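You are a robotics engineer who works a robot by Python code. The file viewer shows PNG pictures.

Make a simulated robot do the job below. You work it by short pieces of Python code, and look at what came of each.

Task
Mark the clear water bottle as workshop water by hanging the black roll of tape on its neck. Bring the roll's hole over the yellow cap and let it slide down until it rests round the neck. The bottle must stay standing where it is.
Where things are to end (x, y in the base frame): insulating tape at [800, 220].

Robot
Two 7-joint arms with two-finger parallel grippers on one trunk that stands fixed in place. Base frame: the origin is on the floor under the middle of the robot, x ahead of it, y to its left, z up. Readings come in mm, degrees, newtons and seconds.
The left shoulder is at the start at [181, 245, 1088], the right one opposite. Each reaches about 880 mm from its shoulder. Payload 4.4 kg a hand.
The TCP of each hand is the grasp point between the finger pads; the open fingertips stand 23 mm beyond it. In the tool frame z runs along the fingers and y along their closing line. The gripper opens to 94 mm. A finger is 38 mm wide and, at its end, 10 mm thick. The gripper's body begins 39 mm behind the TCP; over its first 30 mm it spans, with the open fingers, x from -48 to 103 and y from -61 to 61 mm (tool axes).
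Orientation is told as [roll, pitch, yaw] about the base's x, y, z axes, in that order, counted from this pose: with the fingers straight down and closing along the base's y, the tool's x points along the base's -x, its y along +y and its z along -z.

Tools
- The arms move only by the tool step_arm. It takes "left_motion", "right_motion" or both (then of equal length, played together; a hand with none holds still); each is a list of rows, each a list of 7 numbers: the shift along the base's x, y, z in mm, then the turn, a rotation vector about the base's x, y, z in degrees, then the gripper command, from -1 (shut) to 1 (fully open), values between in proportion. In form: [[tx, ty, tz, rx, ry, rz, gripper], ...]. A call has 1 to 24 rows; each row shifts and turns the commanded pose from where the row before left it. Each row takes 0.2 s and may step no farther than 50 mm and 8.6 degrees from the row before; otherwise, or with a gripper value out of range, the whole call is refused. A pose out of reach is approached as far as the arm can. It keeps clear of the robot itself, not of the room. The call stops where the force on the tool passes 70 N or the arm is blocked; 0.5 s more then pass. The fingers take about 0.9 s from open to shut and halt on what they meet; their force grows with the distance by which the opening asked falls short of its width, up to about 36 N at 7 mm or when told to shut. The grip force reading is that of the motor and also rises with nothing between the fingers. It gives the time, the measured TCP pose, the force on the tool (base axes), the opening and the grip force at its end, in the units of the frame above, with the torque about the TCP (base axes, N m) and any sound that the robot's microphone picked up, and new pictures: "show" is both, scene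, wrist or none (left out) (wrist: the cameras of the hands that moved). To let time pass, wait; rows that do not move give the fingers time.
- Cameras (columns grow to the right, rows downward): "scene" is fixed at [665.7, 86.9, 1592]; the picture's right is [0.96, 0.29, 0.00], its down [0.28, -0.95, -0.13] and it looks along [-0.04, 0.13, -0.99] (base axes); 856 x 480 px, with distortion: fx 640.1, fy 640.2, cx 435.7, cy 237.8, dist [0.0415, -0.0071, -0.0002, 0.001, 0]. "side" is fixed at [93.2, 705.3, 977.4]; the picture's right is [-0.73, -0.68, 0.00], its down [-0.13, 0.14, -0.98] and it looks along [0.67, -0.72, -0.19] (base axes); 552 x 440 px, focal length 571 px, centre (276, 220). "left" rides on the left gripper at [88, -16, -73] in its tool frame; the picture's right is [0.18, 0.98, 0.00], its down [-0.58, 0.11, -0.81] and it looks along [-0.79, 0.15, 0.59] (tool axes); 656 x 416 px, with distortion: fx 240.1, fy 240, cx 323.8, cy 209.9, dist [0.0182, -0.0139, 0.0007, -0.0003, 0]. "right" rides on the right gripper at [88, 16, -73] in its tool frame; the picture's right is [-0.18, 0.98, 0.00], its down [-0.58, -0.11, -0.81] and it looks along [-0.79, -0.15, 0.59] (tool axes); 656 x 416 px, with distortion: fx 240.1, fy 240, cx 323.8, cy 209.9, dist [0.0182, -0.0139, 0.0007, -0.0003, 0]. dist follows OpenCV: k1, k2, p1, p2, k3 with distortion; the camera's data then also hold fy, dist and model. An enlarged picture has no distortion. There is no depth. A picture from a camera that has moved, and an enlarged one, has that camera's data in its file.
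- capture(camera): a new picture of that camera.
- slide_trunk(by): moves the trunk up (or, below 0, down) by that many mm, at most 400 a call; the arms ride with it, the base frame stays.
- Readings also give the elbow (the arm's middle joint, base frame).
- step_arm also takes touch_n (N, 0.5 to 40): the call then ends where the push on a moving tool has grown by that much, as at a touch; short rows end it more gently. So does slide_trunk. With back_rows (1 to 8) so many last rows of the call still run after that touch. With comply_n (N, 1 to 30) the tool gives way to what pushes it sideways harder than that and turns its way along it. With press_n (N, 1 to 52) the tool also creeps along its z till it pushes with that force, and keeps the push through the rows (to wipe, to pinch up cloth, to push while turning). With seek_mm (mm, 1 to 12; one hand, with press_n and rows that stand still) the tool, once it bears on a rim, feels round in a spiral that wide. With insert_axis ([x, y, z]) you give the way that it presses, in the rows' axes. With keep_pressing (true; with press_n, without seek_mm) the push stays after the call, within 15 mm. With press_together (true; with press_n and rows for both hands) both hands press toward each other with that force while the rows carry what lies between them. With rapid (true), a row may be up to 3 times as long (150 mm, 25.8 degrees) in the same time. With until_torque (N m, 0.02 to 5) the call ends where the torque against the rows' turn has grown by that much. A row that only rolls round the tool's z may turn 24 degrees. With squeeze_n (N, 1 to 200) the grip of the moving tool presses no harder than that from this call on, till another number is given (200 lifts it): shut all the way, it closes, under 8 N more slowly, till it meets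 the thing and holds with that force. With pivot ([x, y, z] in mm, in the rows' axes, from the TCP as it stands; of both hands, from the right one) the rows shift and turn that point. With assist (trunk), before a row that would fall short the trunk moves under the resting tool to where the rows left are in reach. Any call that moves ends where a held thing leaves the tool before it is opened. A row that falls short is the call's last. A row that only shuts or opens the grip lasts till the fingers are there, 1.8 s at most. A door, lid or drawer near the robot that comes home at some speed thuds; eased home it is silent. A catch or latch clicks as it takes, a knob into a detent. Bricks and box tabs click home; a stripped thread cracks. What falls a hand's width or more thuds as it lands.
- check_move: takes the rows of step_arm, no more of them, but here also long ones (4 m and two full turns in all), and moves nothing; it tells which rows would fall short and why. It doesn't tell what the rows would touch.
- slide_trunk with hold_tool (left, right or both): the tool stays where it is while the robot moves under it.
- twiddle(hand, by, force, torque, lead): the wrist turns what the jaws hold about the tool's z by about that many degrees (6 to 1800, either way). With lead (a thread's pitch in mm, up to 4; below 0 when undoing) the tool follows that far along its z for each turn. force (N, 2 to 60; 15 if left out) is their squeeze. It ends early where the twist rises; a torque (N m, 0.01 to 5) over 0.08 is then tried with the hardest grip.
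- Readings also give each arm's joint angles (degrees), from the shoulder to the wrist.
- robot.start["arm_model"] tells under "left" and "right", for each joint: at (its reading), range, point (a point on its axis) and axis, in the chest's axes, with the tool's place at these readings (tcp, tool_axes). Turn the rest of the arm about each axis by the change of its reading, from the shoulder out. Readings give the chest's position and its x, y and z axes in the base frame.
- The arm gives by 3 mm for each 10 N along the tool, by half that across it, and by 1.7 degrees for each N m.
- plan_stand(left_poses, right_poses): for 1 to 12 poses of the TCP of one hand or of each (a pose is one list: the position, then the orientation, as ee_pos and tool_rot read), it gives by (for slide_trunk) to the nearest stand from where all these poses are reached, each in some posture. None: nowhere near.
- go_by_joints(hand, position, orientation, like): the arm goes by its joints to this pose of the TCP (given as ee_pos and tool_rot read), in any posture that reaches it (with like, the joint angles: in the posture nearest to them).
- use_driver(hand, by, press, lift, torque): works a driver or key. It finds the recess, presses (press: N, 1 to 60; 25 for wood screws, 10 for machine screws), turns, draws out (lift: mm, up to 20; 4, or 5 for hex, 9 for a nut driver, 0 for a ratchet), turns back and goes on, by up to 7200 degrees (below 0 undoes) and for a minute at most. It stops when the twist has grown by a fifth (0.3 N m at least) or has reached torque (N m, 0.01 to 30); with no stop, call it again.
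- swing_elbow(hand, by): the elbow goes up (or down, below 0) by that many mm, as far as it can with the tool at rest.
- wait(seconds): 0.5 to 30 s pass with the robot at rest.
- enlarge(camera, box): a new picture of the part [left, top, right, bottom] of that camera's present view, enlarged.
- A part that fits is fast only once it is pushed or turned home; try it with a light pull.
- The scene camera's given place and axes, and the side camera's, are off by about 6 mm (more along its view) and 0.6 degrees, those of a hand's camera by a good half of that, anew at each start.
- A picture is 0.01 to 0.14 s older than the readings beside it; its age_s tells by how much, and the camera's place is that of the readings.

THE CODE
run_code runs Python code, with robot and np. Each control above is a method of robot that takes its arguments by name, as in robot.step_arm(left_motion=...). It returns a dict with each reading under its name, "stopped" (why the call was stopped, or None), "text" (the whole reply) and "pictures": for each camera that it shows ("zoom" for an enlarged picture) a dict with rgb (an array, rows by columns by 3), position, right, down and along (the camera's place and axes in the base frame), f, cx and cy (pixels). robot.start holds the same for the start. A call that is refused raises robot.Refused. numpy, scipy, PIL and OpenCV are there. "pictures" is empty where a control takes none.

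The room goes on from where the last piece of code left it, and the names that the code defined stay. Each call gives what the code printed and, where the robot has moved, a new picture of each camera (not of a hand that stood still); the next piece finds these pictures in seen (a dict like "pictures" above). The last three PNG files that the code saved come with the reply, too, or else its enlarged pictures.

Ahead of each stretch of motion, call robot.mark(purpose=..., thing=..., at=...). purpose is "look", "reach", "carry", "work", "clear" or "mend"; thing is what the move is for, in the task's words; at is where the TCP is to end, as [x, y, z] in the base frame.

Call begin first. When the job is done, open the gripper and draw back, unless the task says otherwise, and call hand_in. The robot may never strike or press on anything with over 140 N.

Request:
begin()

```text
The code runs in /workdir/runs/start0.
t: 0.0
left_ee_pos: [447.5, 380.2, 1005.8]
left_tool_rot: [0.0, 0.0, 0.0]
left_force: [0.1, -1.2, -0.7]
left_torque: [0.02, -0.01, -0.01]
left_width: 94.0
left_gripper_force: 0.0
left_joint angles: [9.1, 85.9, 40.7, 139.5, 101.7, -106.3, 51.2]
left_elbow: [215.6, 620.4, 1065.8]
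right_ee_pos: [588.2, -32.2, 1043.0]
right_tool_rot: [0.1, 0.0, 0.0]
right_force: [-0.4, 0.3, -0.2]
right_torque: [-0.01, 0.02, -0.01]
right_width: 93.7
right_gripper_force: 0.1
right_joint angles: [117.3, 52.6, -63.6, 115.0, -79.8, 98.5, -90.0]
right_elbow: [555.1, -371.9, 1146.0]
trunk travel left (down, up): [-107.0, 281.0]
chest position: [160.2, 0.8, 1099.0]
chest axes: [[0.8658, -0.0002, -0.5003], [0.0002, 1.0, 0.0], [0.5003, -0.0001, 0.8658]]
at 0 s; pictures: scene, right, left, side
```

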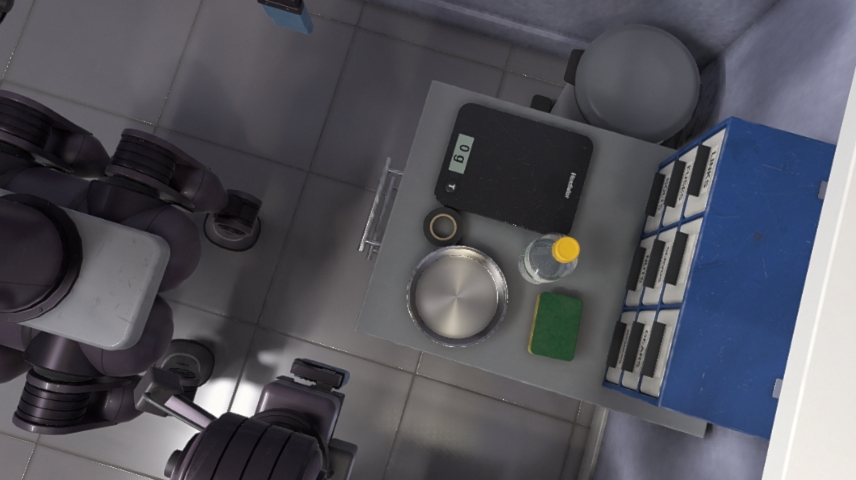

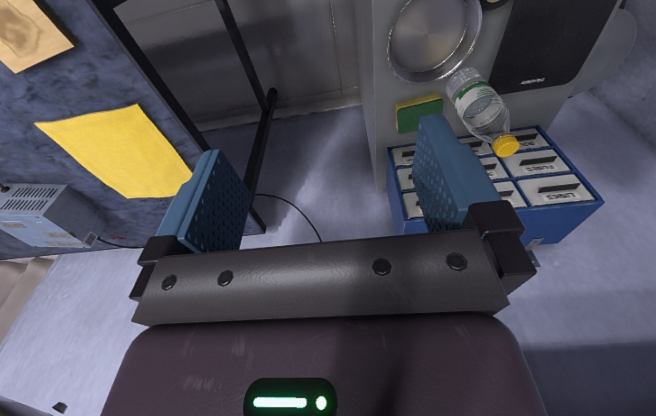

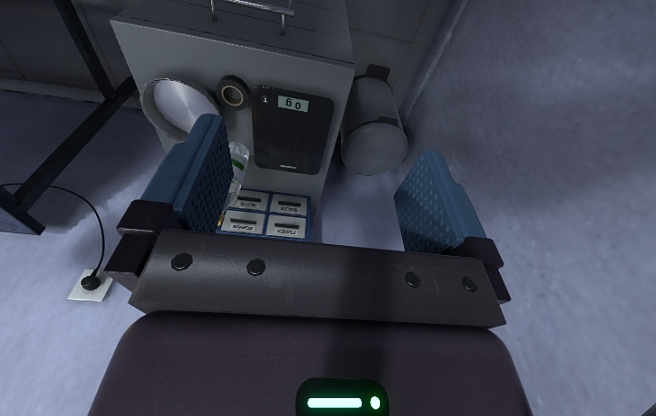

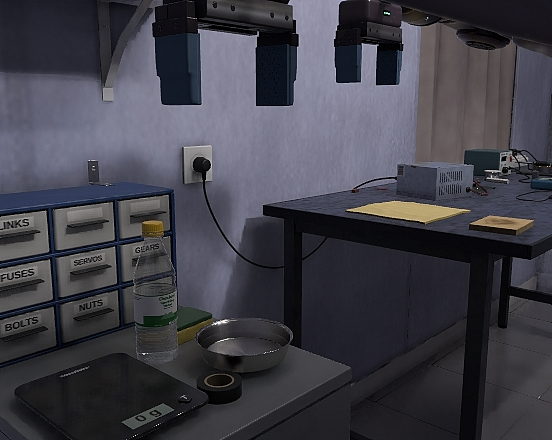

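```python
import cv2
from PIL import Image
Z={}
def zoom(cam,box,name):
    r=robot.enlarge(camera=cam,box=box)
    p=r['pictures']['zoom']; Z[name]=p
    Image.fromarray(p['rgb']).save(name+'.png')
    print(name,{k:v for k,v in p.items() if k!='rgb'},p['rgb'].shape)
    return p
zoom('scene',[400,185,500,265],'s_t')
zoom('side',[175,345,275,425],'d_t')
zoom('scene',[505,220,605,300],'s_b')
print(robot.start.keys())
for k,p in robot.start['pictures'].items(): print(k,{a:b for a,b in p.items() if a!='rgb'})
print(robot.start['arm_model'])
```

```text
s_t {'position': array([ 665.7,   86.9, 1592. ]), 'right': array([0.9584, 0.2855, 0.    ]), 'down': array([ 0.283 , -0.95  , -0.1319]), 'along': array([-0.0376,  0.1264, -0.9913]), 'f': 3835.5, 'cx': 342.5, 'cy': 315.9, 'age_s': 0.099} (479, 856, 3)
d_t {'position': array([ 93.2, 705.3, 977.4]), 'right': array([-0.7347, -0.6784,  0.    ]), 'down': array([-0.1257,  0.1361, -0.9827]), 'along': array([ 0.6667, -0.722 , -0.1853]), 'f': 3140.1, 'cx': 556.5, 'cy': -687.5, 'age_s': 0.038} (440, 552, 3)
s_b {'position': array([ 665.7,   86.9, 1592. ]), 'right': array([0.9584, 0.2855, 0.    ]), 'down': array([ 0.283 , -0.95  , -0.1319]), 'along': array([-0.0376,  0.1264, -0.9913]), 'f': 3839.3, 'cx': -285.4, 'cy': 106.5, 'age_s': 0.099} (479, 856, 3)
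dict_keys(['stopped', 'text', 't', 'left_ee_pos', 'left_tool_rot', 'left_force', 'left_torque', 'left_width', 'left_gripper_force', 'left_joint angles', 'left_elbow', 'right_ee_pos', 'right_tool_rot', 'right_force', 'right_torque', 'right_width', 'right_gripper_force', 'right_joint angles', 'right_elbow', 'trunk travel left (down, up)', 'chest position', 'chest axes', 'pictures', 'arm_model'])
scene {'position': array([ 665.7,   86.9, 1592. ]), 'right': array([0.9584, 0.2855, 0.    ]), 'down': array([ 0.283 , -0.95  , -0.1319]), 'along': array([-0.0376,  0.1264, -0.9913]), 'f': 640.1, 'cx': 435.7, 'cy': 237.8, 'fy': 640.2, 'dist': array([ 0.0415, -0.0071, -0.0002,  0.001 ,  0.    ]), 'model': 'radial', 'age_s': 0.099}
right {'position': array([ 500.4,  -16.4, 1114.2]), 'right': array([1.848e-01, 9.828e-01, 2.000e-04]), 'down': array([ 0.5814, -0.1094,  0.8062]), 'along': array([ 0.7923, -0.1489, -0.5916]), 'f': 240.1, 'cx': 323.8, 'cy': 209.9, 'fy': 240.0, 'dist': array([ 0.0182, -0.0139,  0.0007, -0.0003,  0.    ]), 'model': 'radial', 'age_s': 0.032}
left {'position': array([ 359.3,  364.7, 1078.9]), 'right': array([-0.1836,  0.983 , -0.    ]), 'down': array([0.5813, 0.1086, 0.8064]), 'along': array([ 0.7927,  0.1481, -0.5913]), 'f': 240.1, 'cx': 323.8, 'cy': 209.9, 'fy': 240.0, 'dist': array([ 0.0182, -0.0139,  0.0007, -0.0003,  0.    ]), 'model': 'radial', 'age_s': 0.032}
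side {'position': array([ 93.2, 705.3, 977.4]), 'right': array([-0.7347, -0.6784,  0.    ]), 'down': array([-0.1257,  0.1361, -0.9827]), 'along': array([ 0.6667, -0.722 , -0.1853]), 'f': 570.9, 'cx': 276.0, 'cy': 220.0, 'age_s': 0.038}
{'left': {'at': [9.1, 85.89, 40.73, 139.46, 101.68, -106.29, 51.21], 'range': [[-66.0, 170.0], [-23.0, 147.0], [-147.0, 147.0], [2.0, 144.0], [-164.0, 164.0], [-115.0, 115.0], [-172.0, 172.0]], 'point': [[20.0, 170.8, 0.0], [23.5, 244.7, 0.3], [29.9, 356.6, -7.3], [65.6, 618.1, -0.9], [124.6, 556.2, 76.1], [213.9, 380.4, 203.9], [241.5, 380.3, 156.3]], 'axis': [[0.0, -0.9553, -0.2955], [0.9874, -0.0467, 0.1511], [-0.0574, -0.9961, 0.0673], [0.7559, -0.0874, -0.6488], [-0.3802, 0.7481, -0.5438], [-0.6749, -0.6265, -0.3899], [-0.5003, 0.0001, 0.8658]], 'slides': [False, False, False, False, False, False, False], 'tcp': [295.0, 380.3, 63.6], 'tool_axes': [[-0.8658, 0.0001, -0.5003], [0.0001, 1.0, 0.0], [0.5003, -0.0001, -0.8658]]}, 'right': {'at': [117.31, 52.6, -63.61, 115.03, -79.84, 98.53, -90.04], 'range': [[-66.0, 170.0], [-23.0, 147.0], [-147.0, 147.0], [2.0, 144.0], [-164.0, 164.0], [-115.0, 115.0], [-172.0, 172.0]], 'point': [[20.0, -170.8, 0.0], [39.4, -235.4, 30.5], [120.8, -285.1, 89.8], [318.7, -373.2, 240.6], [334.8, -264.7, 275.3], [317.6, -32.3, 305.6], [345.1, -32.3, 257.9]], 'axis': [[0.0, -0.9553, 0.2955], [0.4588, -0.2626, -0.8489], [0.7242, -0.443, 0.5284], [-0.6398, -0.1458, 0.7546], [-0.0734, 0.9889, 0.1289], [-0.8659, 0.0009, -0.5003], [0.5003, 0.0001, -0.8659]], 'slides': [False, False, False, False, False, False, False], 'tcp': [398.6, -32.3, 165.3], 'tool_axes': [[-0.8659, 0.0003, -0.5003], [0.0002, 1.0, 0.0002], [0.5003, 0.0001, -0.8659]]}}
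at 0 s; pictures: s_t.png, d_t.png, s_b.png
```

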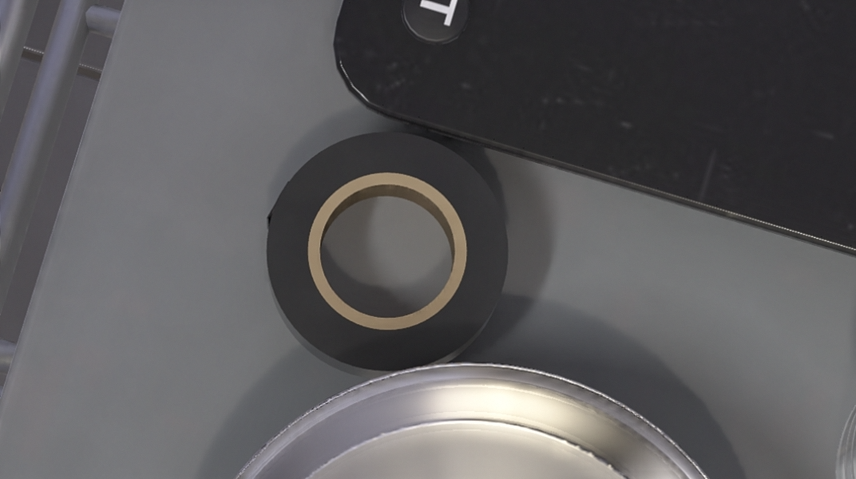

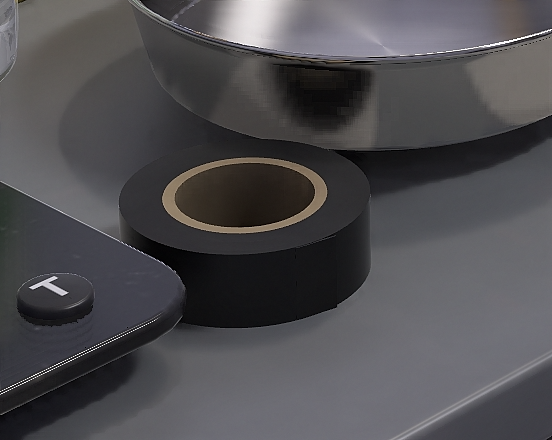

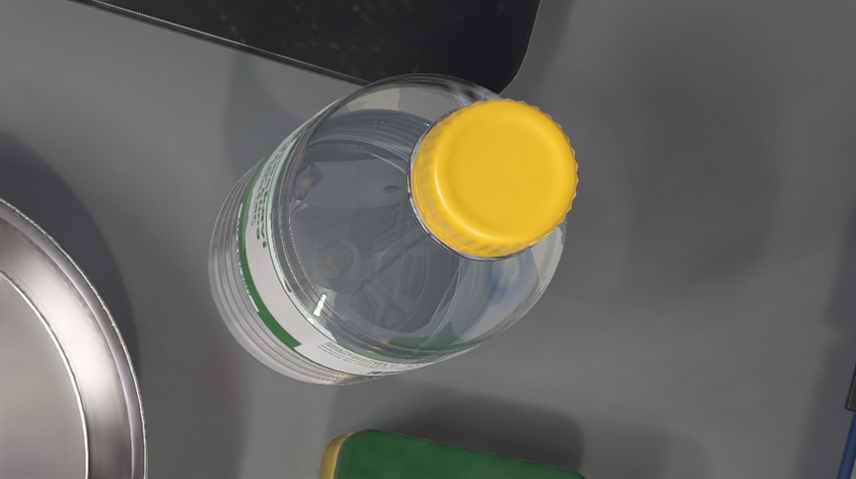

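```python
zoom('side',[110,210,200,282],'d_b')
zoom('right',[450,110,560,180],'r_b')
zoom('left',[180,60,290,130],'l_t')
```

```text
d_b {'position': array([ 93.2, 705.3, 977.4]), 'right': array([-0.7347, -0.6784,  0.    ]), 'down': array([-0.1257,  0.1361, -0.9827]), 'along': array([ 0.6667, -0.722 , -0.1853]), 'f': 3489.0, 'cx': 1015.4, 'cy': 61.1, 'age_s': 0.038} (440, 552, 3)
r_b {'position': array([ 500.4,  -16.4, 1114.2]), 'right': array([1.848e-01, 9.828e-01, 2.000e-04]), 'down': array([ 0.5814, -0.1094,  0.8062]), 'along': array([ 0.7923, -0.1489, -0.5916]), 'f': 1429.1, 'cx': -748.1, 'cy': 595.2, 'age_s': 0.032} (418, 656, 3)
l_t {'position': array([ 359.3,  364.7, 1078.9]), 'right': array([-0.1836,  0.983 , -0.    ]), 'down': array([0.5813, 0.1086, 0.8064]), 'along': array([ 0.7927,  0.1481, -0.5913]), 'f': 1438.1, 'cx': 856.8, 'cy': 894.6, 'age_s': 0.032} (418, 656, 3)
at 0 s; pictures: d_b.png, r_b.png, l_t.png
```

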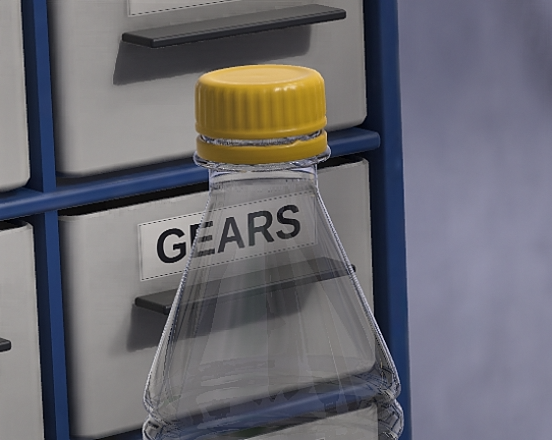

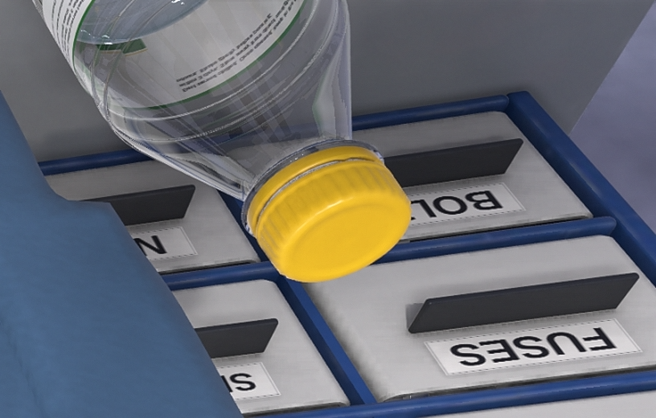

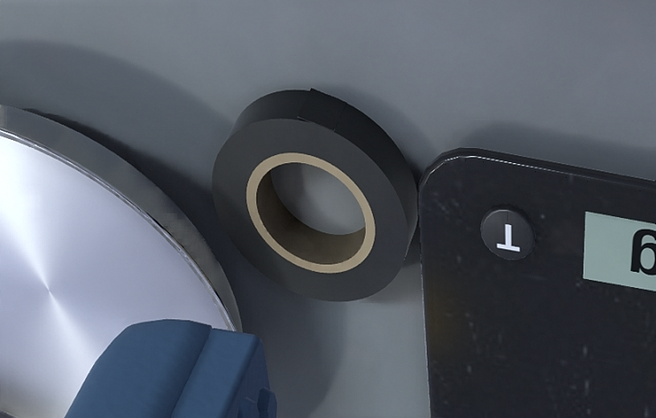

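```python
def ray(p,u,v):
    if 'dist' in p:
        K=np.array([[p['f'],0,p['cx']],[0,p.get('fy',p['f']),p['cy']],[0,0,1]])
        x,y=cv2.undistortPoints(np.array([[[u,v]]],float),K,np.array(p['dist']))[0,0]
    else: x,y=(u-p['cx'])/p['f'],(v-p['cy'])/p['f']
    d=p['along']+x*p['right']+y*p['down']
    return np.array(p['position']),d/np.linalg.norm(d)
def tri(obs):
    A=np.zeros((3,3));b=np.zeros(3);R=[ray(*o) for o in obs]
    for o,d in R:
        M=np.eye(3)-np.outer(d,d);A+=M;b+=M@o
    X=np.linalg.solve(A,b)
    return X,[np.round((o+d*((X-o)@d))-X,1) for o,d in R]
def onz(p,u,v,z):
    o,d=ray(p,u,v);return o+d*(z-o[2])/d[2]
def proj(p,X):
    d=np.array(X,float)-p['position'];z=d@p['along'];x=d@p['right']/z;y=d@p['down']/z
    if 'dist' in p:
        k1,k2,p1,p2,k3=p['dist'];r=x*x+y*y;s=1+k1*r+k2*r*r
        x,y=x*s+2*p1*x*y+p2*(r+2*x*x),y*s+p1*(r+2*y*y)+2*p2*x*y
    return np.array([p['cx']+p['f']*x,p['cy']+p.get('fy',p['f'])*y]).T
np.set_printoptions(precision=2,suppress=True)
T,e=tri([(Z['s_t'],387.5,251),(Z['d_t'],245,195),(Z['l_t'],311,213)]);print(T,e)
C,e=tri([(Z['s_b'],506,169),(Z['d_b'],261,76),(Z['r_b'],346,236)]);print(C,e)
for n,w in (('s_t',(240,159,134)),('d_t',(251,166,140))):
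    p=Z[n];print(n,np.array(w)*((T-p['position'])@p['along'])/p['f'])
for n,w in (('s_b',(150,)),('d_b',(131,137,108))):
    p=Z[n];print(n,np.array(w)*((C-p['position'])@p['along'])/p['f'])
S=robot.start['pictures']
print('tape bottom')
for z in (-15,-19,-22): print(z,proj(Z['d_t'],T+np.array([-22,21,z])))
print('corner',tri([(S['scene'],357,330),(S['side'],351,366),(S['left'],110,18)]))
for uv in [(334,50),(345,85),(375,113),(430,133),(500,150),(856,255)]: print('scale',onz(Z['s_t'],*uv,T[2]))
for uv in [(240,470),(320,403),(400,370),(460,363),(550,373),(640,413),(700,470)]: print('dish',onz(Z['s_t'],*uv,T[2]+20))
print('cab',tri([(S['scene'],660,405),(S['side'],174,189)]))
```

```text
[635.2  231.89 621.45] [array([-0.1, -1.9, -0.3]), array([-0.2, -0.9,  0.9]), array([ 0.2,  2.7, -0.6])]
[793.67 218.67 817.46] [array([0.3, 0.6, 0.1]), array([-0.7, -0.8, -0.8]), array([0.4, 0.2, 0.6])]
s_t [61.42 40.69 34.29]
d_t [61.48 40.66 34.29]
s_b [30.46]
d_b [31.84 33.3  26.25]
tape bottom
-15 [238.57 317.89]
-19 [238.89 333.5 ]
-22 [239.13 345.19]
corner (array([551.58,  44.46, 601.62]), [array([ 1.7, -2. , -0.1]), array([ 0.6, -1.4,  3.3]), array([-2.4,  3.4, -3.2])])
scale [607.06 276.26 621.45]
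scale [612.39 268.28 621.45]
scale [621.87 263.47 621.45]
scale [636.9  262.5  621.45]
scale [655.37 263.38 621.45]
scale [750.29 263.22 621.45]
dish [616.25 163.78 641.45]
dish [630.52 185.51 641.45]
dish [647.29 199.15 641.45]
dish [661.14 205.11 641.45]
dish [683.37 209.11 641.45]
dish [707.66 205.88 641.45]
dish [725.88 196.44 641.45]
cab (array([935.17,  70.75, 839.79]), [array([0.9, 1.1, 0.3]), array([-0.9, -1.1, -0.3])])
at 0 s; pictures: none, as the robot has not moved
```

```python
zoom('scene',[395,190,595,355],'s_d')
zoom('side',[180,310,305,410],'d_d')
from scipy.optimize import least_squares
from scipy.spatial.transform import Rotation as Rot
# bracket foot on the wall
for X in (1080,1100,1130):
    o,d=ray(S['side'],108,100);print('bracket',o+d*(X-o[0])/d[0])
for z in (1150,1250,1350): print('shelf edge',onz(S['scene'],800,290,z),onz(S['scene'],850,85,z))
p0=np.array(robot.start['left_ee_pos'])
for yaw in(-85,95):
    rows=[[*(np.array([635,232,700])-p0),0,0,yaw,.7],[0,0,-72,0,0,0,.7],[0,0,230,0,0,0,.7],[162,-12,0,0,0,0,.7],[0,0,-55,0,0,0,.7]]
    print(robot.check_move(left_motion=rows)['text'])
```

```text
s_d {'position': array([ 665.7,   86.9, 1592. ]), 'right': array([0.96, 0.29, 0.  ]), 'down': array([ 0.28, -0.95, -0.13]), 'along': array([-0.04,  0.13, -0.99]), 'f': 1860.4, 'cx': 256.3, 'cy': 138.8, 'age_s': 0.099} (479, 856, 3)
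d_d {'position': array([ 93.2, 705.3, 977.4]), 'right': array([-0.73, -0.68,  0.  ]), 'down': array([-0.13,  0.14, -0.98]), 'along': array([ 0.67, -0.72, -0.19]), 'f': 2512.1, 'cx': 423.4, 'cy': -396.0, 'age_s': 0.038} (440, 552, 3)
bracket [1080.    107.38 1000.47]
bracket [1100.     95.26 1000.94]
bracket [1130.     77.09 1001.64]
shelf edge [ 896.41  179.6  1150.  ] [ 897.89  330.86 1150.  ]
shelf edge [ 844.21  158.63 1250.  ] [ 845.36  275.66 1250.  ]
shelf edge [ 792.01  137.65 1350.  ] [ 792.83  220.47 1350.  ]
every row is in reach
every row is in reach
at 0 s; pictures: scene, side, s_d.png, d_d.png
```

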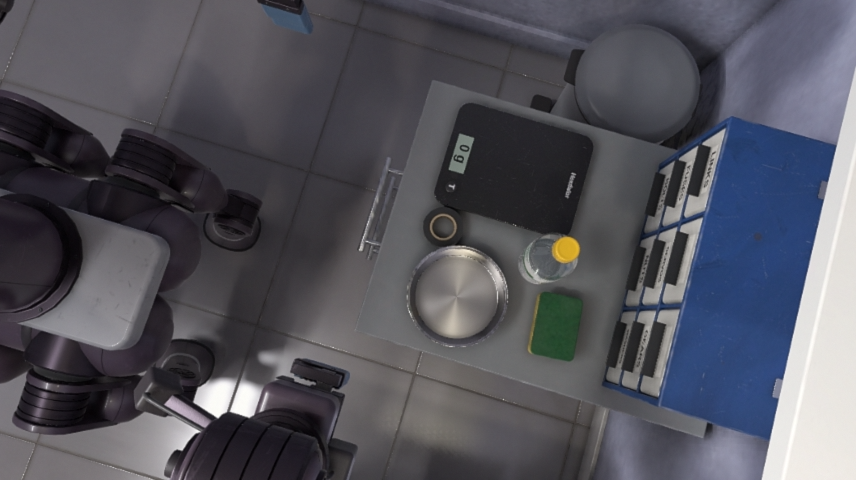

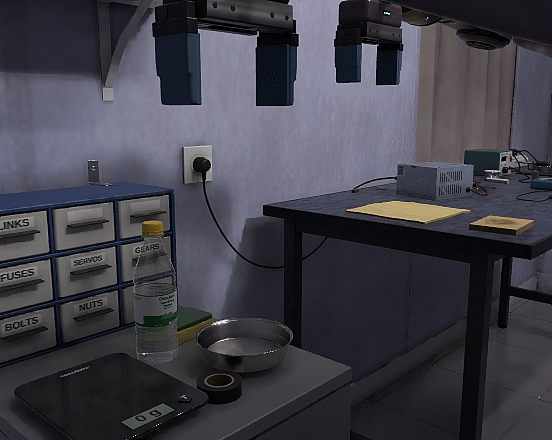

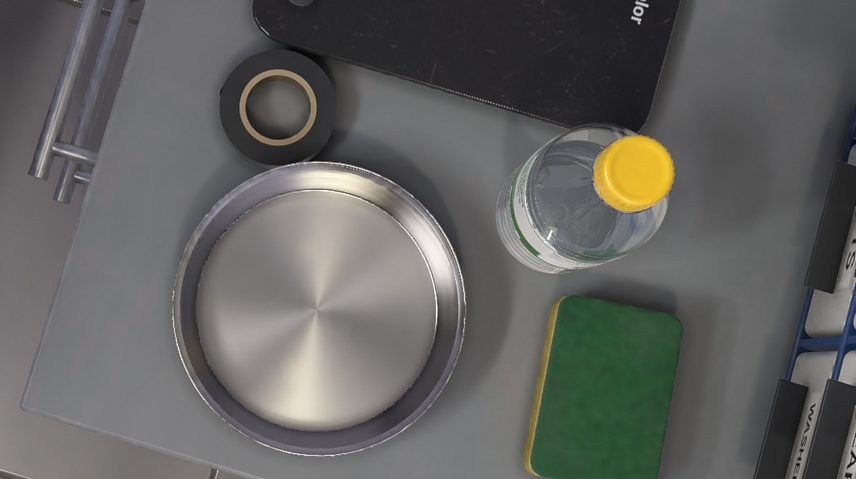

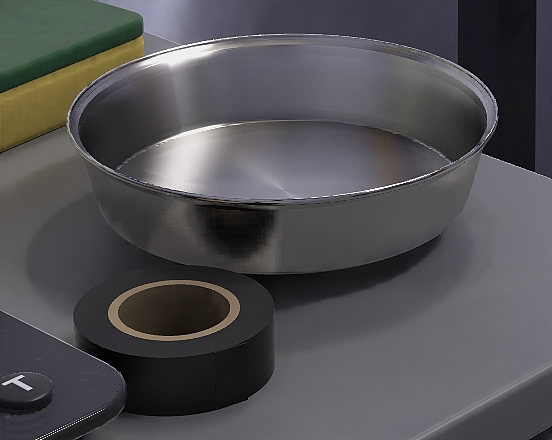

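```python
def ease(n):
    t=np.linspace(0,1,n+1);s=t*t*(3-2*t);return s
def rows_line(dp,dr,g,n):
    s=np.diff(ease(n));return [[*(np.array(dp,float)*k),*(np.array(dr,float)*k),g] for k in s]
def show(r):
    print(r['text'])
goal=np.array([635,232,680.])
robot.mark(purpose='reach',thing='black roll of tape',at=[635,232,628])
n=18;s=ease(n)[:,None]
ctrl=np.array([635,232,860.])
P=(1-s)**2*p0+2*s*(1-s)*ctrl+s**2*goal
Y=-83*ease(n)
rows=[[*(P[i+1]-P[i]),0,0,Y[i+1]-Y[i],0.66] for i in range(n)]
print(np.linalg.norm(np.diff(P,axis=0),axis=1).max())
r=robot.step_arm(left_motion=rows);show(r)
```

```text
35.233524183691884
t: 4.5
left_ee_pos: [633.4, 231.7, 680.0]
left_tool_rot: [-0.1, 0.2, -82.7]
left_force: [-0.2, 0.7, -0.2]
left_torque: [0.03, 0.02, -0.02]
left_width: 78.0
left_gripper_force: 0.1
left_joint angles: [60.6, 56.4, -47.9, 102.7, 57.8, -83.9, -29.6]
left_elbow: [407.8, 488.7, 899.3]
right_ee_pos: [588.2, -32.2, 1043.0]
right_tool_rot: [0.1, 0.0, 0.0]
right_force: [0.7, -0.2, -0.4]
right_torque: [0.0, 0.01, 0.02]
right_width: 93.7
right_gripper_force: 0.1
right_joint angles: [117.3, 52.6, -63.6, 115.1, -79.8, 98.6, -90.0]
right_elbow: [557.1, -372.3, 1146.6]
left joints allow a turn about the tool's z of: [150.0, -260.0]
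trunk travel left (down, up): [-107.0, 281.0]
chest position: [160.3, 0.8, 1098.9]
chest axes: [[0.8656, 0.0, -0.5008], [0.0, 1.0, 0.0], [0.5008, 0.0, 0.8656]]
at 5 s; pictures: scene, left, side
```

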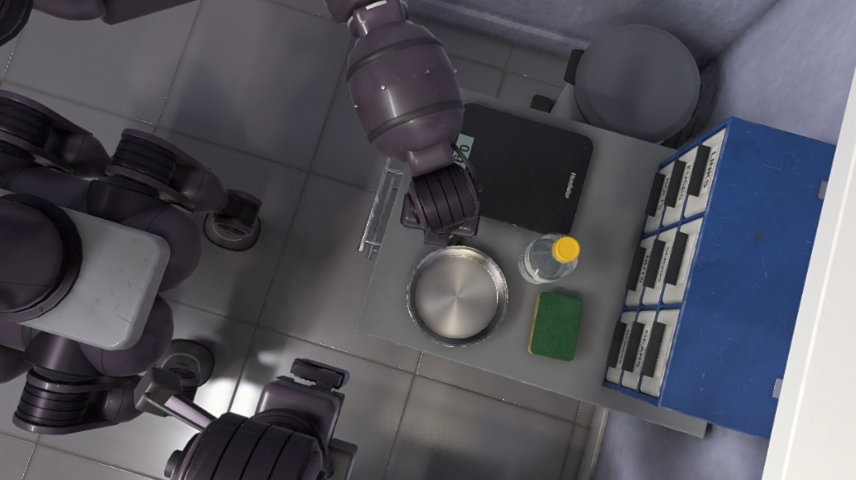

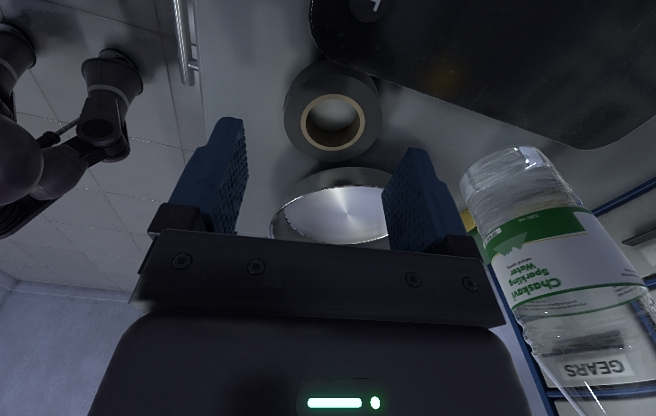

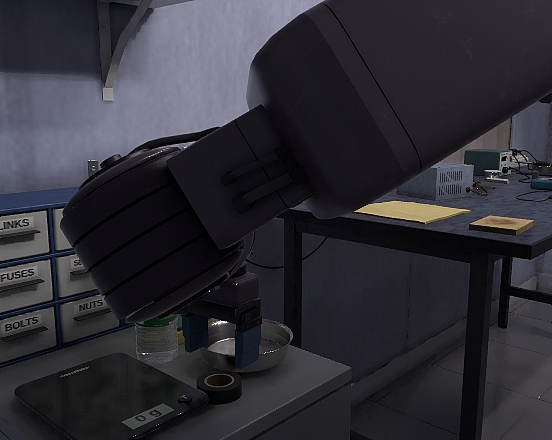

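```python
cmd=goal.copy()
r_pre=r
p=zoom('left',[245,55,425,170],'l_t2')
zoom('side',[170,300,305,408],'d_t2')
from scipy.ndimage import map_coordinates,gaussian_filter
def core_pts(p,c,rmax):
    im=p['rgb'].astype(float);g=gaussian_filter(im[...,0],0.8);q=gaussian_filter(im[...,0]-im[...,2],1.0)
    O=[];I=[]
    for a in np.linspace(0,2*np.pi,90,endpoint=False):
        t=np.arange(0,rmax,.25);u=c[0]+t*np.cos(a);v=c[1]+t*np.sin(a)
        G=map_coordinates(g,[v,u],order=1);Q=map_coordinates(q,[v,u],order=1)
        k=np.argmax(Q+G*0.4);d=np.gradient(G)
        o=k+np.argmin(d[k:k+90]);lo=max(0,k-90);i=lo+np.argmax(d[lo:k+1])
        O.append((u[o],v[o]));I.append((u[i],v[i]))
    return np.array(O),np.array(I)
def fitc(p,pts,z):
    X=np.array([onz(p,u,v,z)[:2] for u,v in pts])
    f=lambda a:np.linalg.norm(X-a[:2],axis=1)-a[2]
    s=least_squares(f,[*X.mean(0),18],loss='cauchy',f_scale=.2);return s.x,np.median(np.abs(s.fun))
O,I=core_pts(p,((333-245)*3.64,(122-55)*3.64),150)
for z in(617,619,621,623,625):print(z,fitc(p,O,z),fitc(p,I,z))
for n,c,rm in(('s_t',(387,251),100),('d_t',(245,195),100),('l_t',(311,213),90)):
    o,i=core_pts(Z[n],c,rm);print(n,fitc(Z[n],o,621.5),fitc(Z[n],i,621.5))
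```

```text
l_t2 {'position': array([606.2, 317.5, 752.9]), 'right': array([ 0.95,  0.31, -0.  ]), 'down': array([ 0.18, -0.56,  0.81]), 'along': array([ 0.24, -0.77, -0.59]), 'f': 876.4, 'cx': 287.1, 'cy': 563.5, 'age_s': 0.036} (418, 656, 3)
d_t2 {'position': array([ 93.2, 705.3, 977.4]), 'right': array([-0.73, -0.68,  0.  ]), 'down': array([-0.13,  0.14, -0.98]), 'along': array([ 0.67, -0.72, -0.19]), 'f': 2326.0, 'cx': 432.9, 'cy': -325.9, 'age_s': 0.076} (440, 552, 3)
617 (array([639.47, 231.01,  20.58]), np.float64(0.027707997457783407)) (array([639.44, 231.08,  17.56]), np.float64(0.05519693165425643))
619 (array([638.98, 232.29,  20.27]), np.float64(0.027299301861846814)) (array([638.95, 232.35,  17.3 ]), np.float64(0.054362515085482954))
621 (array([638.49, 233.56,  19.97]), np.float64(0.02689048409967043)) (array([638.46, 233.63,  17.04]), np.float64(0.05354078879589963))
623 (array([638.  , 234.83,  19.67]), np.float64(0.026481553298889793)) (array([637.97, 234.9 ,  16.78]), np.float64(0.05287850018251916))
625 (array([637.51, 236.1 ,  19.36]), np.float64(0.026072517323472155)) (array([637.48, 236.17,  16.53]), np.float64(0.052210992379906784))
s_t (array([634.96, 230.04,  20.33]), np.float64(0.022326155984519147)) (array([634.97, 230.05,  17.26]), np.float64(0.033805550798003736))
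d_t (array([636.84, 229.61,  20.21]), np.float64(0.06088579295835039)) (array([636.83, 229.58,  17.16]), np.float64(0.048924875465349515))
l_t (array([635.59, 234.72,  20.13]), np.float64(0.04735973654535819)) (array([635.6 , 234.74,  17.1 ]), np.float64(0.048719014548494144))
at 5 s; pictures: l_t2.png, d_t2.png
```

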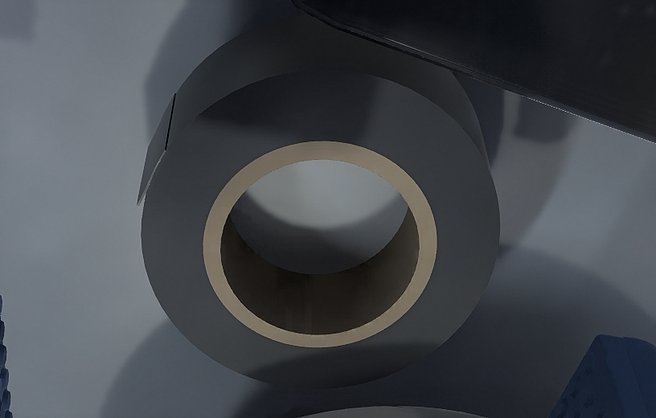

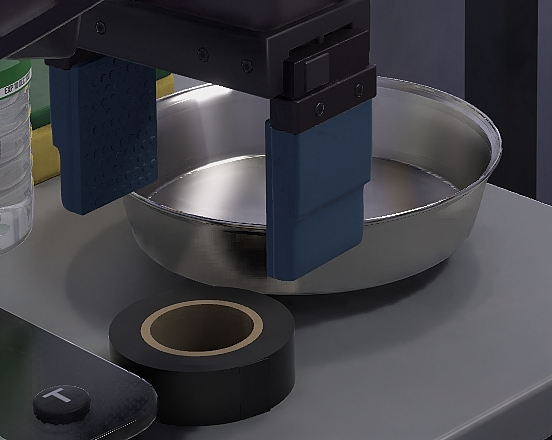

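```python
R0=np.diag([-1.,1,-1])
def toolR(r,h='left'): return Rot.from_euler('xyz',r[h+'_tool_rot'],degrees=True).as_matrix()@R0
def overlay(p,pts,name,gain=1.8):
    im=np.clip(p['rgb'].astype(float)*gain,0,255).astype(np.uint8)
    im=cv2.resize(im,None,fx=2,fy=2,interpolation=cv2.INTER_CUBIC)
    for X in pts:
        u,v=proj(p,X);cv2.circle(im,(int(round(2*u+.5)),int(round(2*v+.5))),3,(255,0,0),-1)
    Image.fromarray(im).save(name)
R=toolR(r);e=np.array(r['left_ee_pos'])
pts=[e+R@np.array([x,y,z]) for x in(-19,0,19) for y in(-39,39,-49,49) for z in(23,)]+[e+R@np.array([x,y,0]) for x in(-19,19) for y in(-39,39)]
p=zoom('left',[180,90,480,250],'l_f')
overlay(p,pts,'o1.png');overlay(Z['d_t2'],pts,'o2.png')
```

```text
l_f {'position': array([606.2, 317.5, 752.9]), 'right': array([ 0.95,  0.31, -0.  ]), 'down': array([ 0.18, -0.56,  0.81]), 'along': array([ 0.24, -0.77, -0.59]), 'f': 527.5, 'cx': 314.3, 'cy': 296.4, 'age_s': 0.036} (418, 656, 3)
at 5 s; pictures: l_f.png, o1.png, o2.png
```

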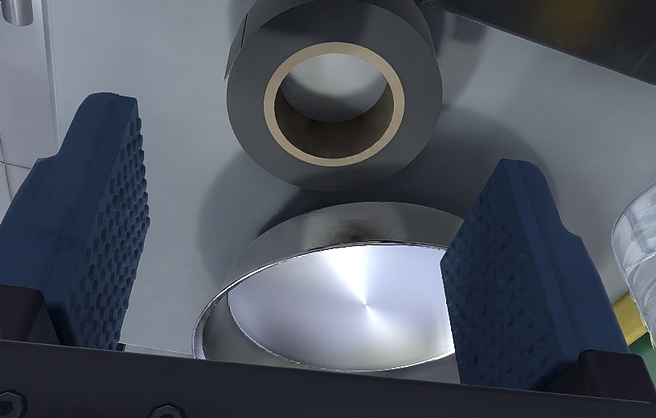

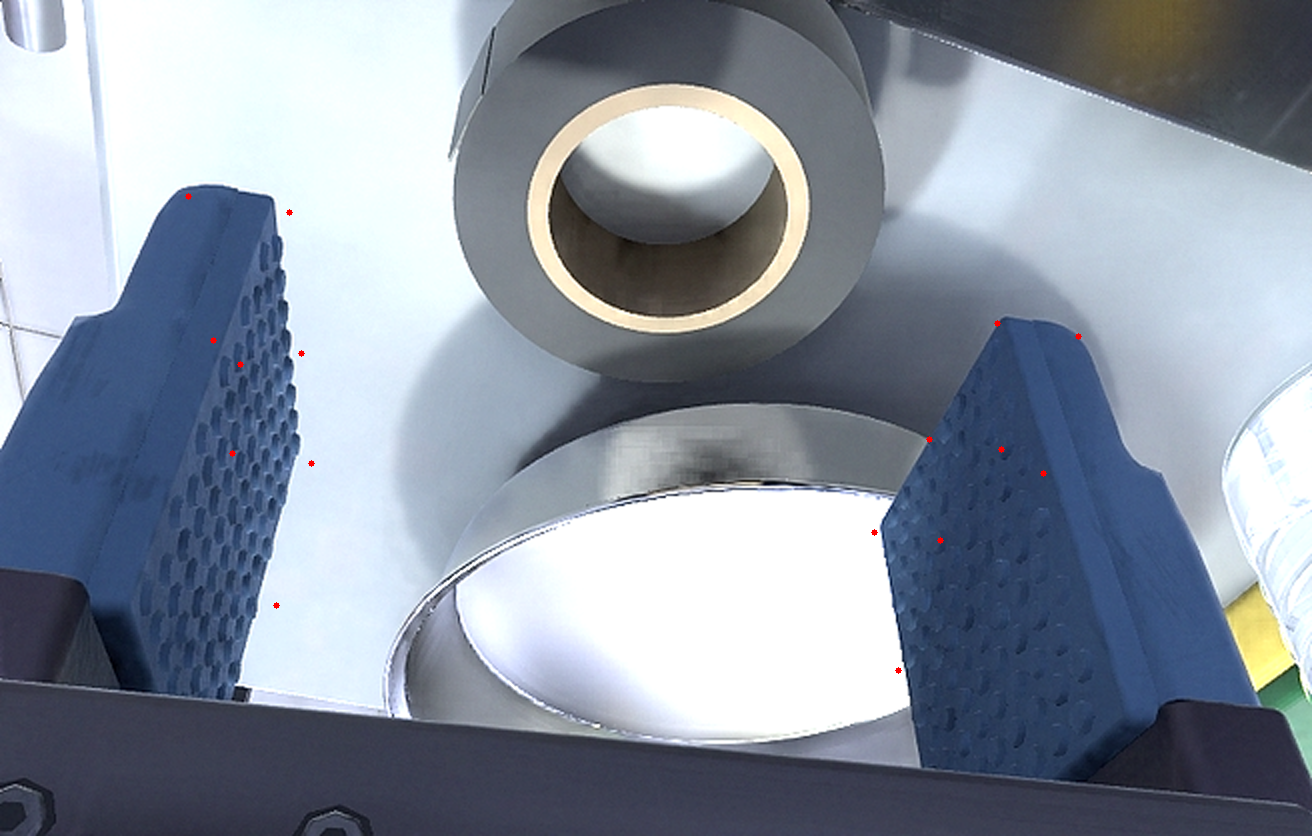

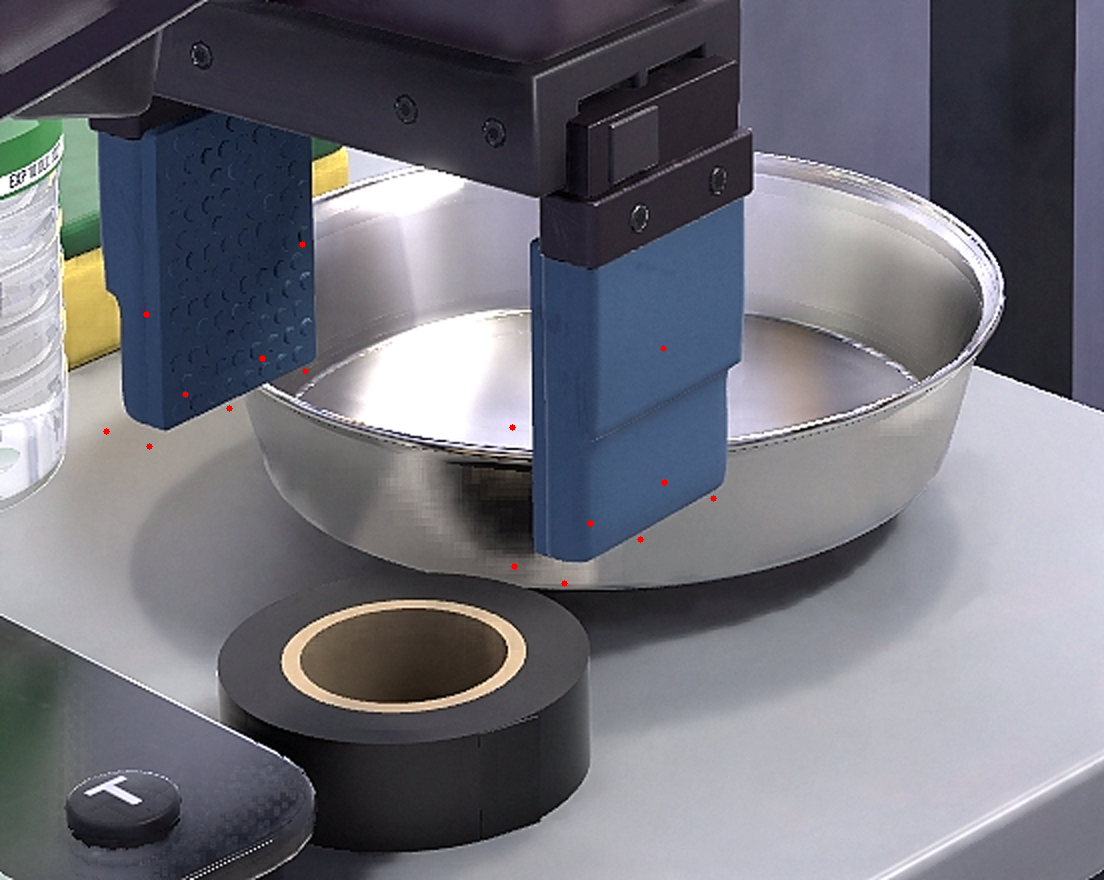

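```python
robot.mark(purpose='reach',thing='black roll of tape',at=[638.7,232.3,627])
d=np.array([4.5,0.5,-53.]);cmd+=d
n=6;sz=np.diff(ease(n));sx=np.array([.3,.45,.25,0,0,0])
rows=[[d[0]*sx[i],d[1]*sx[i],d[2]*sz[i],0,0,0,.66] for i in range(n)]
r=robot.step_arm(left_motion=rows);print(r['stopped'],r['left_ee_pos'],r['left_force'])
if r['stopped'] is None and np.linalg.norm(r['left_force'])<3:
    r=robot.step_arm(left_motion=[[0,0,0,0,0,0,-1]],squeeze_n=20);show(r)
```

```text
None [640.2, 233.7, 626.4] [1.0, -0.3, 0.1]
t: 7.5
left_ee_pos: [640.1, 233.6, 626.4]
left_tool_rot: [0.0, -0.1, -83.2]
left_force: [-0.2, 0.3, 0.4]
left_mean force: [-0.09, -0.24, 0.25]
left_torque: [0.04, -0.03, 0.03]
left_width: 60.7
left_gripper_force: 17.8
left_joint angles: [59.1, 52.6, -50.0, 95.2, 54.7, -78.5, -33.2]
left_elbow: [404.4, 475.3, 875.0]
right_ee_pos: [588.2, -32.2, 1043.0]
right_tool_rot: [0.1, 0.0, 0.0]
right_force: [0.2, -1.4, -1.4]
right_mean force: [0.06, 0.2, -0.05]
right_torque: [0.0, 0.0, 0.01]
right_width: 93.7
right_gripper_force: 0.0
right_joint angles: [117.3, 52.6, -63.6, 115.1, -79.8, 98.6, -90.0]
right_elbow: [557.1, -372.3, 1146.6]
left joints allow a turn about the tool's z of: [150.0, -260.0]
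trunk travel left (down, up): [-107.0, 281.0]
chest position: [160.3, 0.8, 1098.9]
chest axes: [[0.8655, 0.0, -0.5008], [0.0, 1.0, 0.0], [0.5008, 0.0, 0.8655]]
at 8 s; pictures: scene, left, side
```

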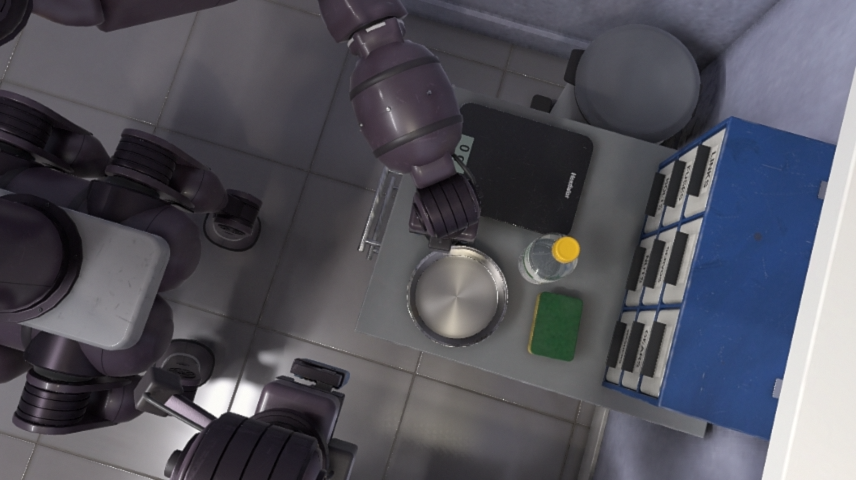

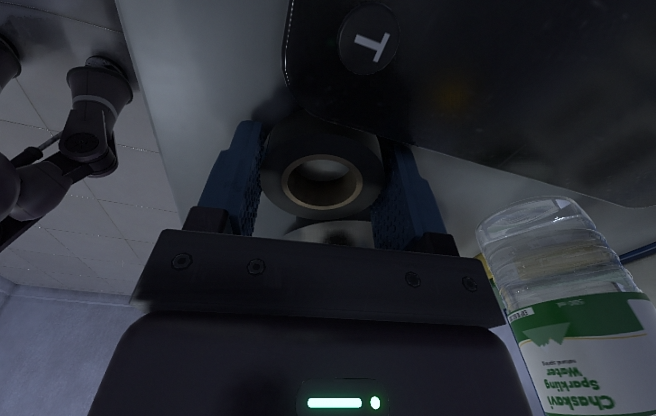

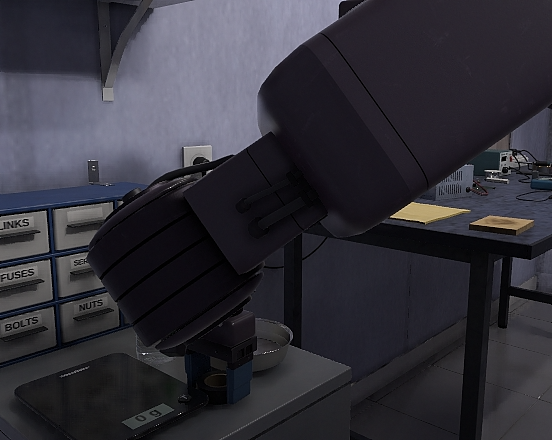

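```python
r_grasp=r
goal=np.array([797.5,220.5,856.])
robot.mark(purpose='carry',thing='black roll of tape',at=[797.5,220.5,804])
n=20;s=ease(n)[:,None]
P=(1-s)**3*cmd+3*s*(1-s)**2*np.array([636,233,880.])+3*s*s*(1-s)*np.array([680,229,910.])+s**3*goal
print(P.round(0),np.linalg.norm(np.diff(P,axis=0),axis=1).max())
rows=[[*(P[i+1]-P[i]),0,0,0,-1] for i in range(n)]
r=robot.step_arm(left_motion=rows);cmd=goal.copy();show(r)
zoom('left',[250,85,400,235],'l_c')
zoom('side',[110,180,200,252],'d_c')
zoom('right',[460,115,570,185],'r_c')
```

```text
[[640. 232. 627.]
 [639. 233. 632.]
 [639. 233. 648.]
 [639. 233. 671.]
 [640. 233. 699.]
 [641. 232. 730.]
 [644. 232. 761.]
 [648. 232. 791.]
 [655. 231. 817.]
 [663. 231. 839.]
 [673. 230. 857.]
 [685. 229. 869.]
 [700. 228. 876.]
 [715. 227. 879.]
 [731. 225. 878.]
 [748. 224. 875.]
 [763. 223. 870.]
 [777. 222. 865.]
 [788. 221. 860.]
 [795. 221. 857.]
 [798. 220. 856.]] 31.458166695216082
t: 11.8
left_ee_pos: [797.3, 220.8, 857.3]
left_tool_rot: [-0.1, -0.2, -83.2]
left_force: [0.0, -0.2, 0.4]
left_torque: [0.01, 0.01, -0.03]
left_width: 60.6
left_gripper_force: 18.1
left_joint angles: [85.7, 50.6, -43.2, 79.0, 68.6, -98.5, -43.1]
left_elbow: [513.9, 416.7, 979.8]
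right_ee_pos: [588.3, -32.2, 1043.0]
right_tool_rot: [0.1, 0.0, 0.0]
right_force: [-0.2, -0.3, 0.0]
right_torque: [0.02, -0.01, 0.0]
right_width: 93.7
right_gripper_force: 0.1
right_joint angles: [117.3, 52.6, -63.5, 115.1, -79.8, 98.6, -90.0]
right_elbow: [557.1, -372.3, 1146.6]
left joints allow a turn about the tool's z of: [130.0, -220.0]
trunk travel left (down, up): [-107.0, 281.0]
chest position: [160.4, 0.8, 1098.8]
chest axes: [[0.8655, 0.0001, -0.5009], [0.0, 1.0, 0.0001], [0.5009, 0.0, 0.8655]]
l_c {'position': array([769.6, 305.3, 927.6]), 'right': array([ 0.95,  0.3 , -0.  ]), 'down': array([ 0.18, -0.56,  0.81]), 'along': array([ 0.24, -0.77, -0.59]), 'f': 670.7, 'cx': 324.5, 'cy': 347.9, 'age_s': 0.034} (418, 656, 3)
d_c {'position': array([ 93.2, 705.3, 977.4]), 'right': array([-0.73, -0.68,  0.  ]), 'down': array([-0.13,  0.14, -0.98]), 'along': array([ 0.67, -0.72, -0.19]), 'f': 3489.0, 'cx': 1015.4, 'cy': 244.4, 'age_s': 0.073} (440, 552, 3)
r_c {'position': array([ 500.5,  -16.4, 1114.2]), 'right': array([0.18, 0.98, 0.  ]), 'down': array([ 0.58, -0.11,  0.81]), 'along': array([ 0.79, -0.15, -0.59]), 'f': 1425.7, 'cx': -805.5, 'cy': 565.2, 'age_s': 0.034} (418, 656, 3)
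at 12 s; pictures: scene, left, side, l_c.png, d_c.png, r_c.png
```

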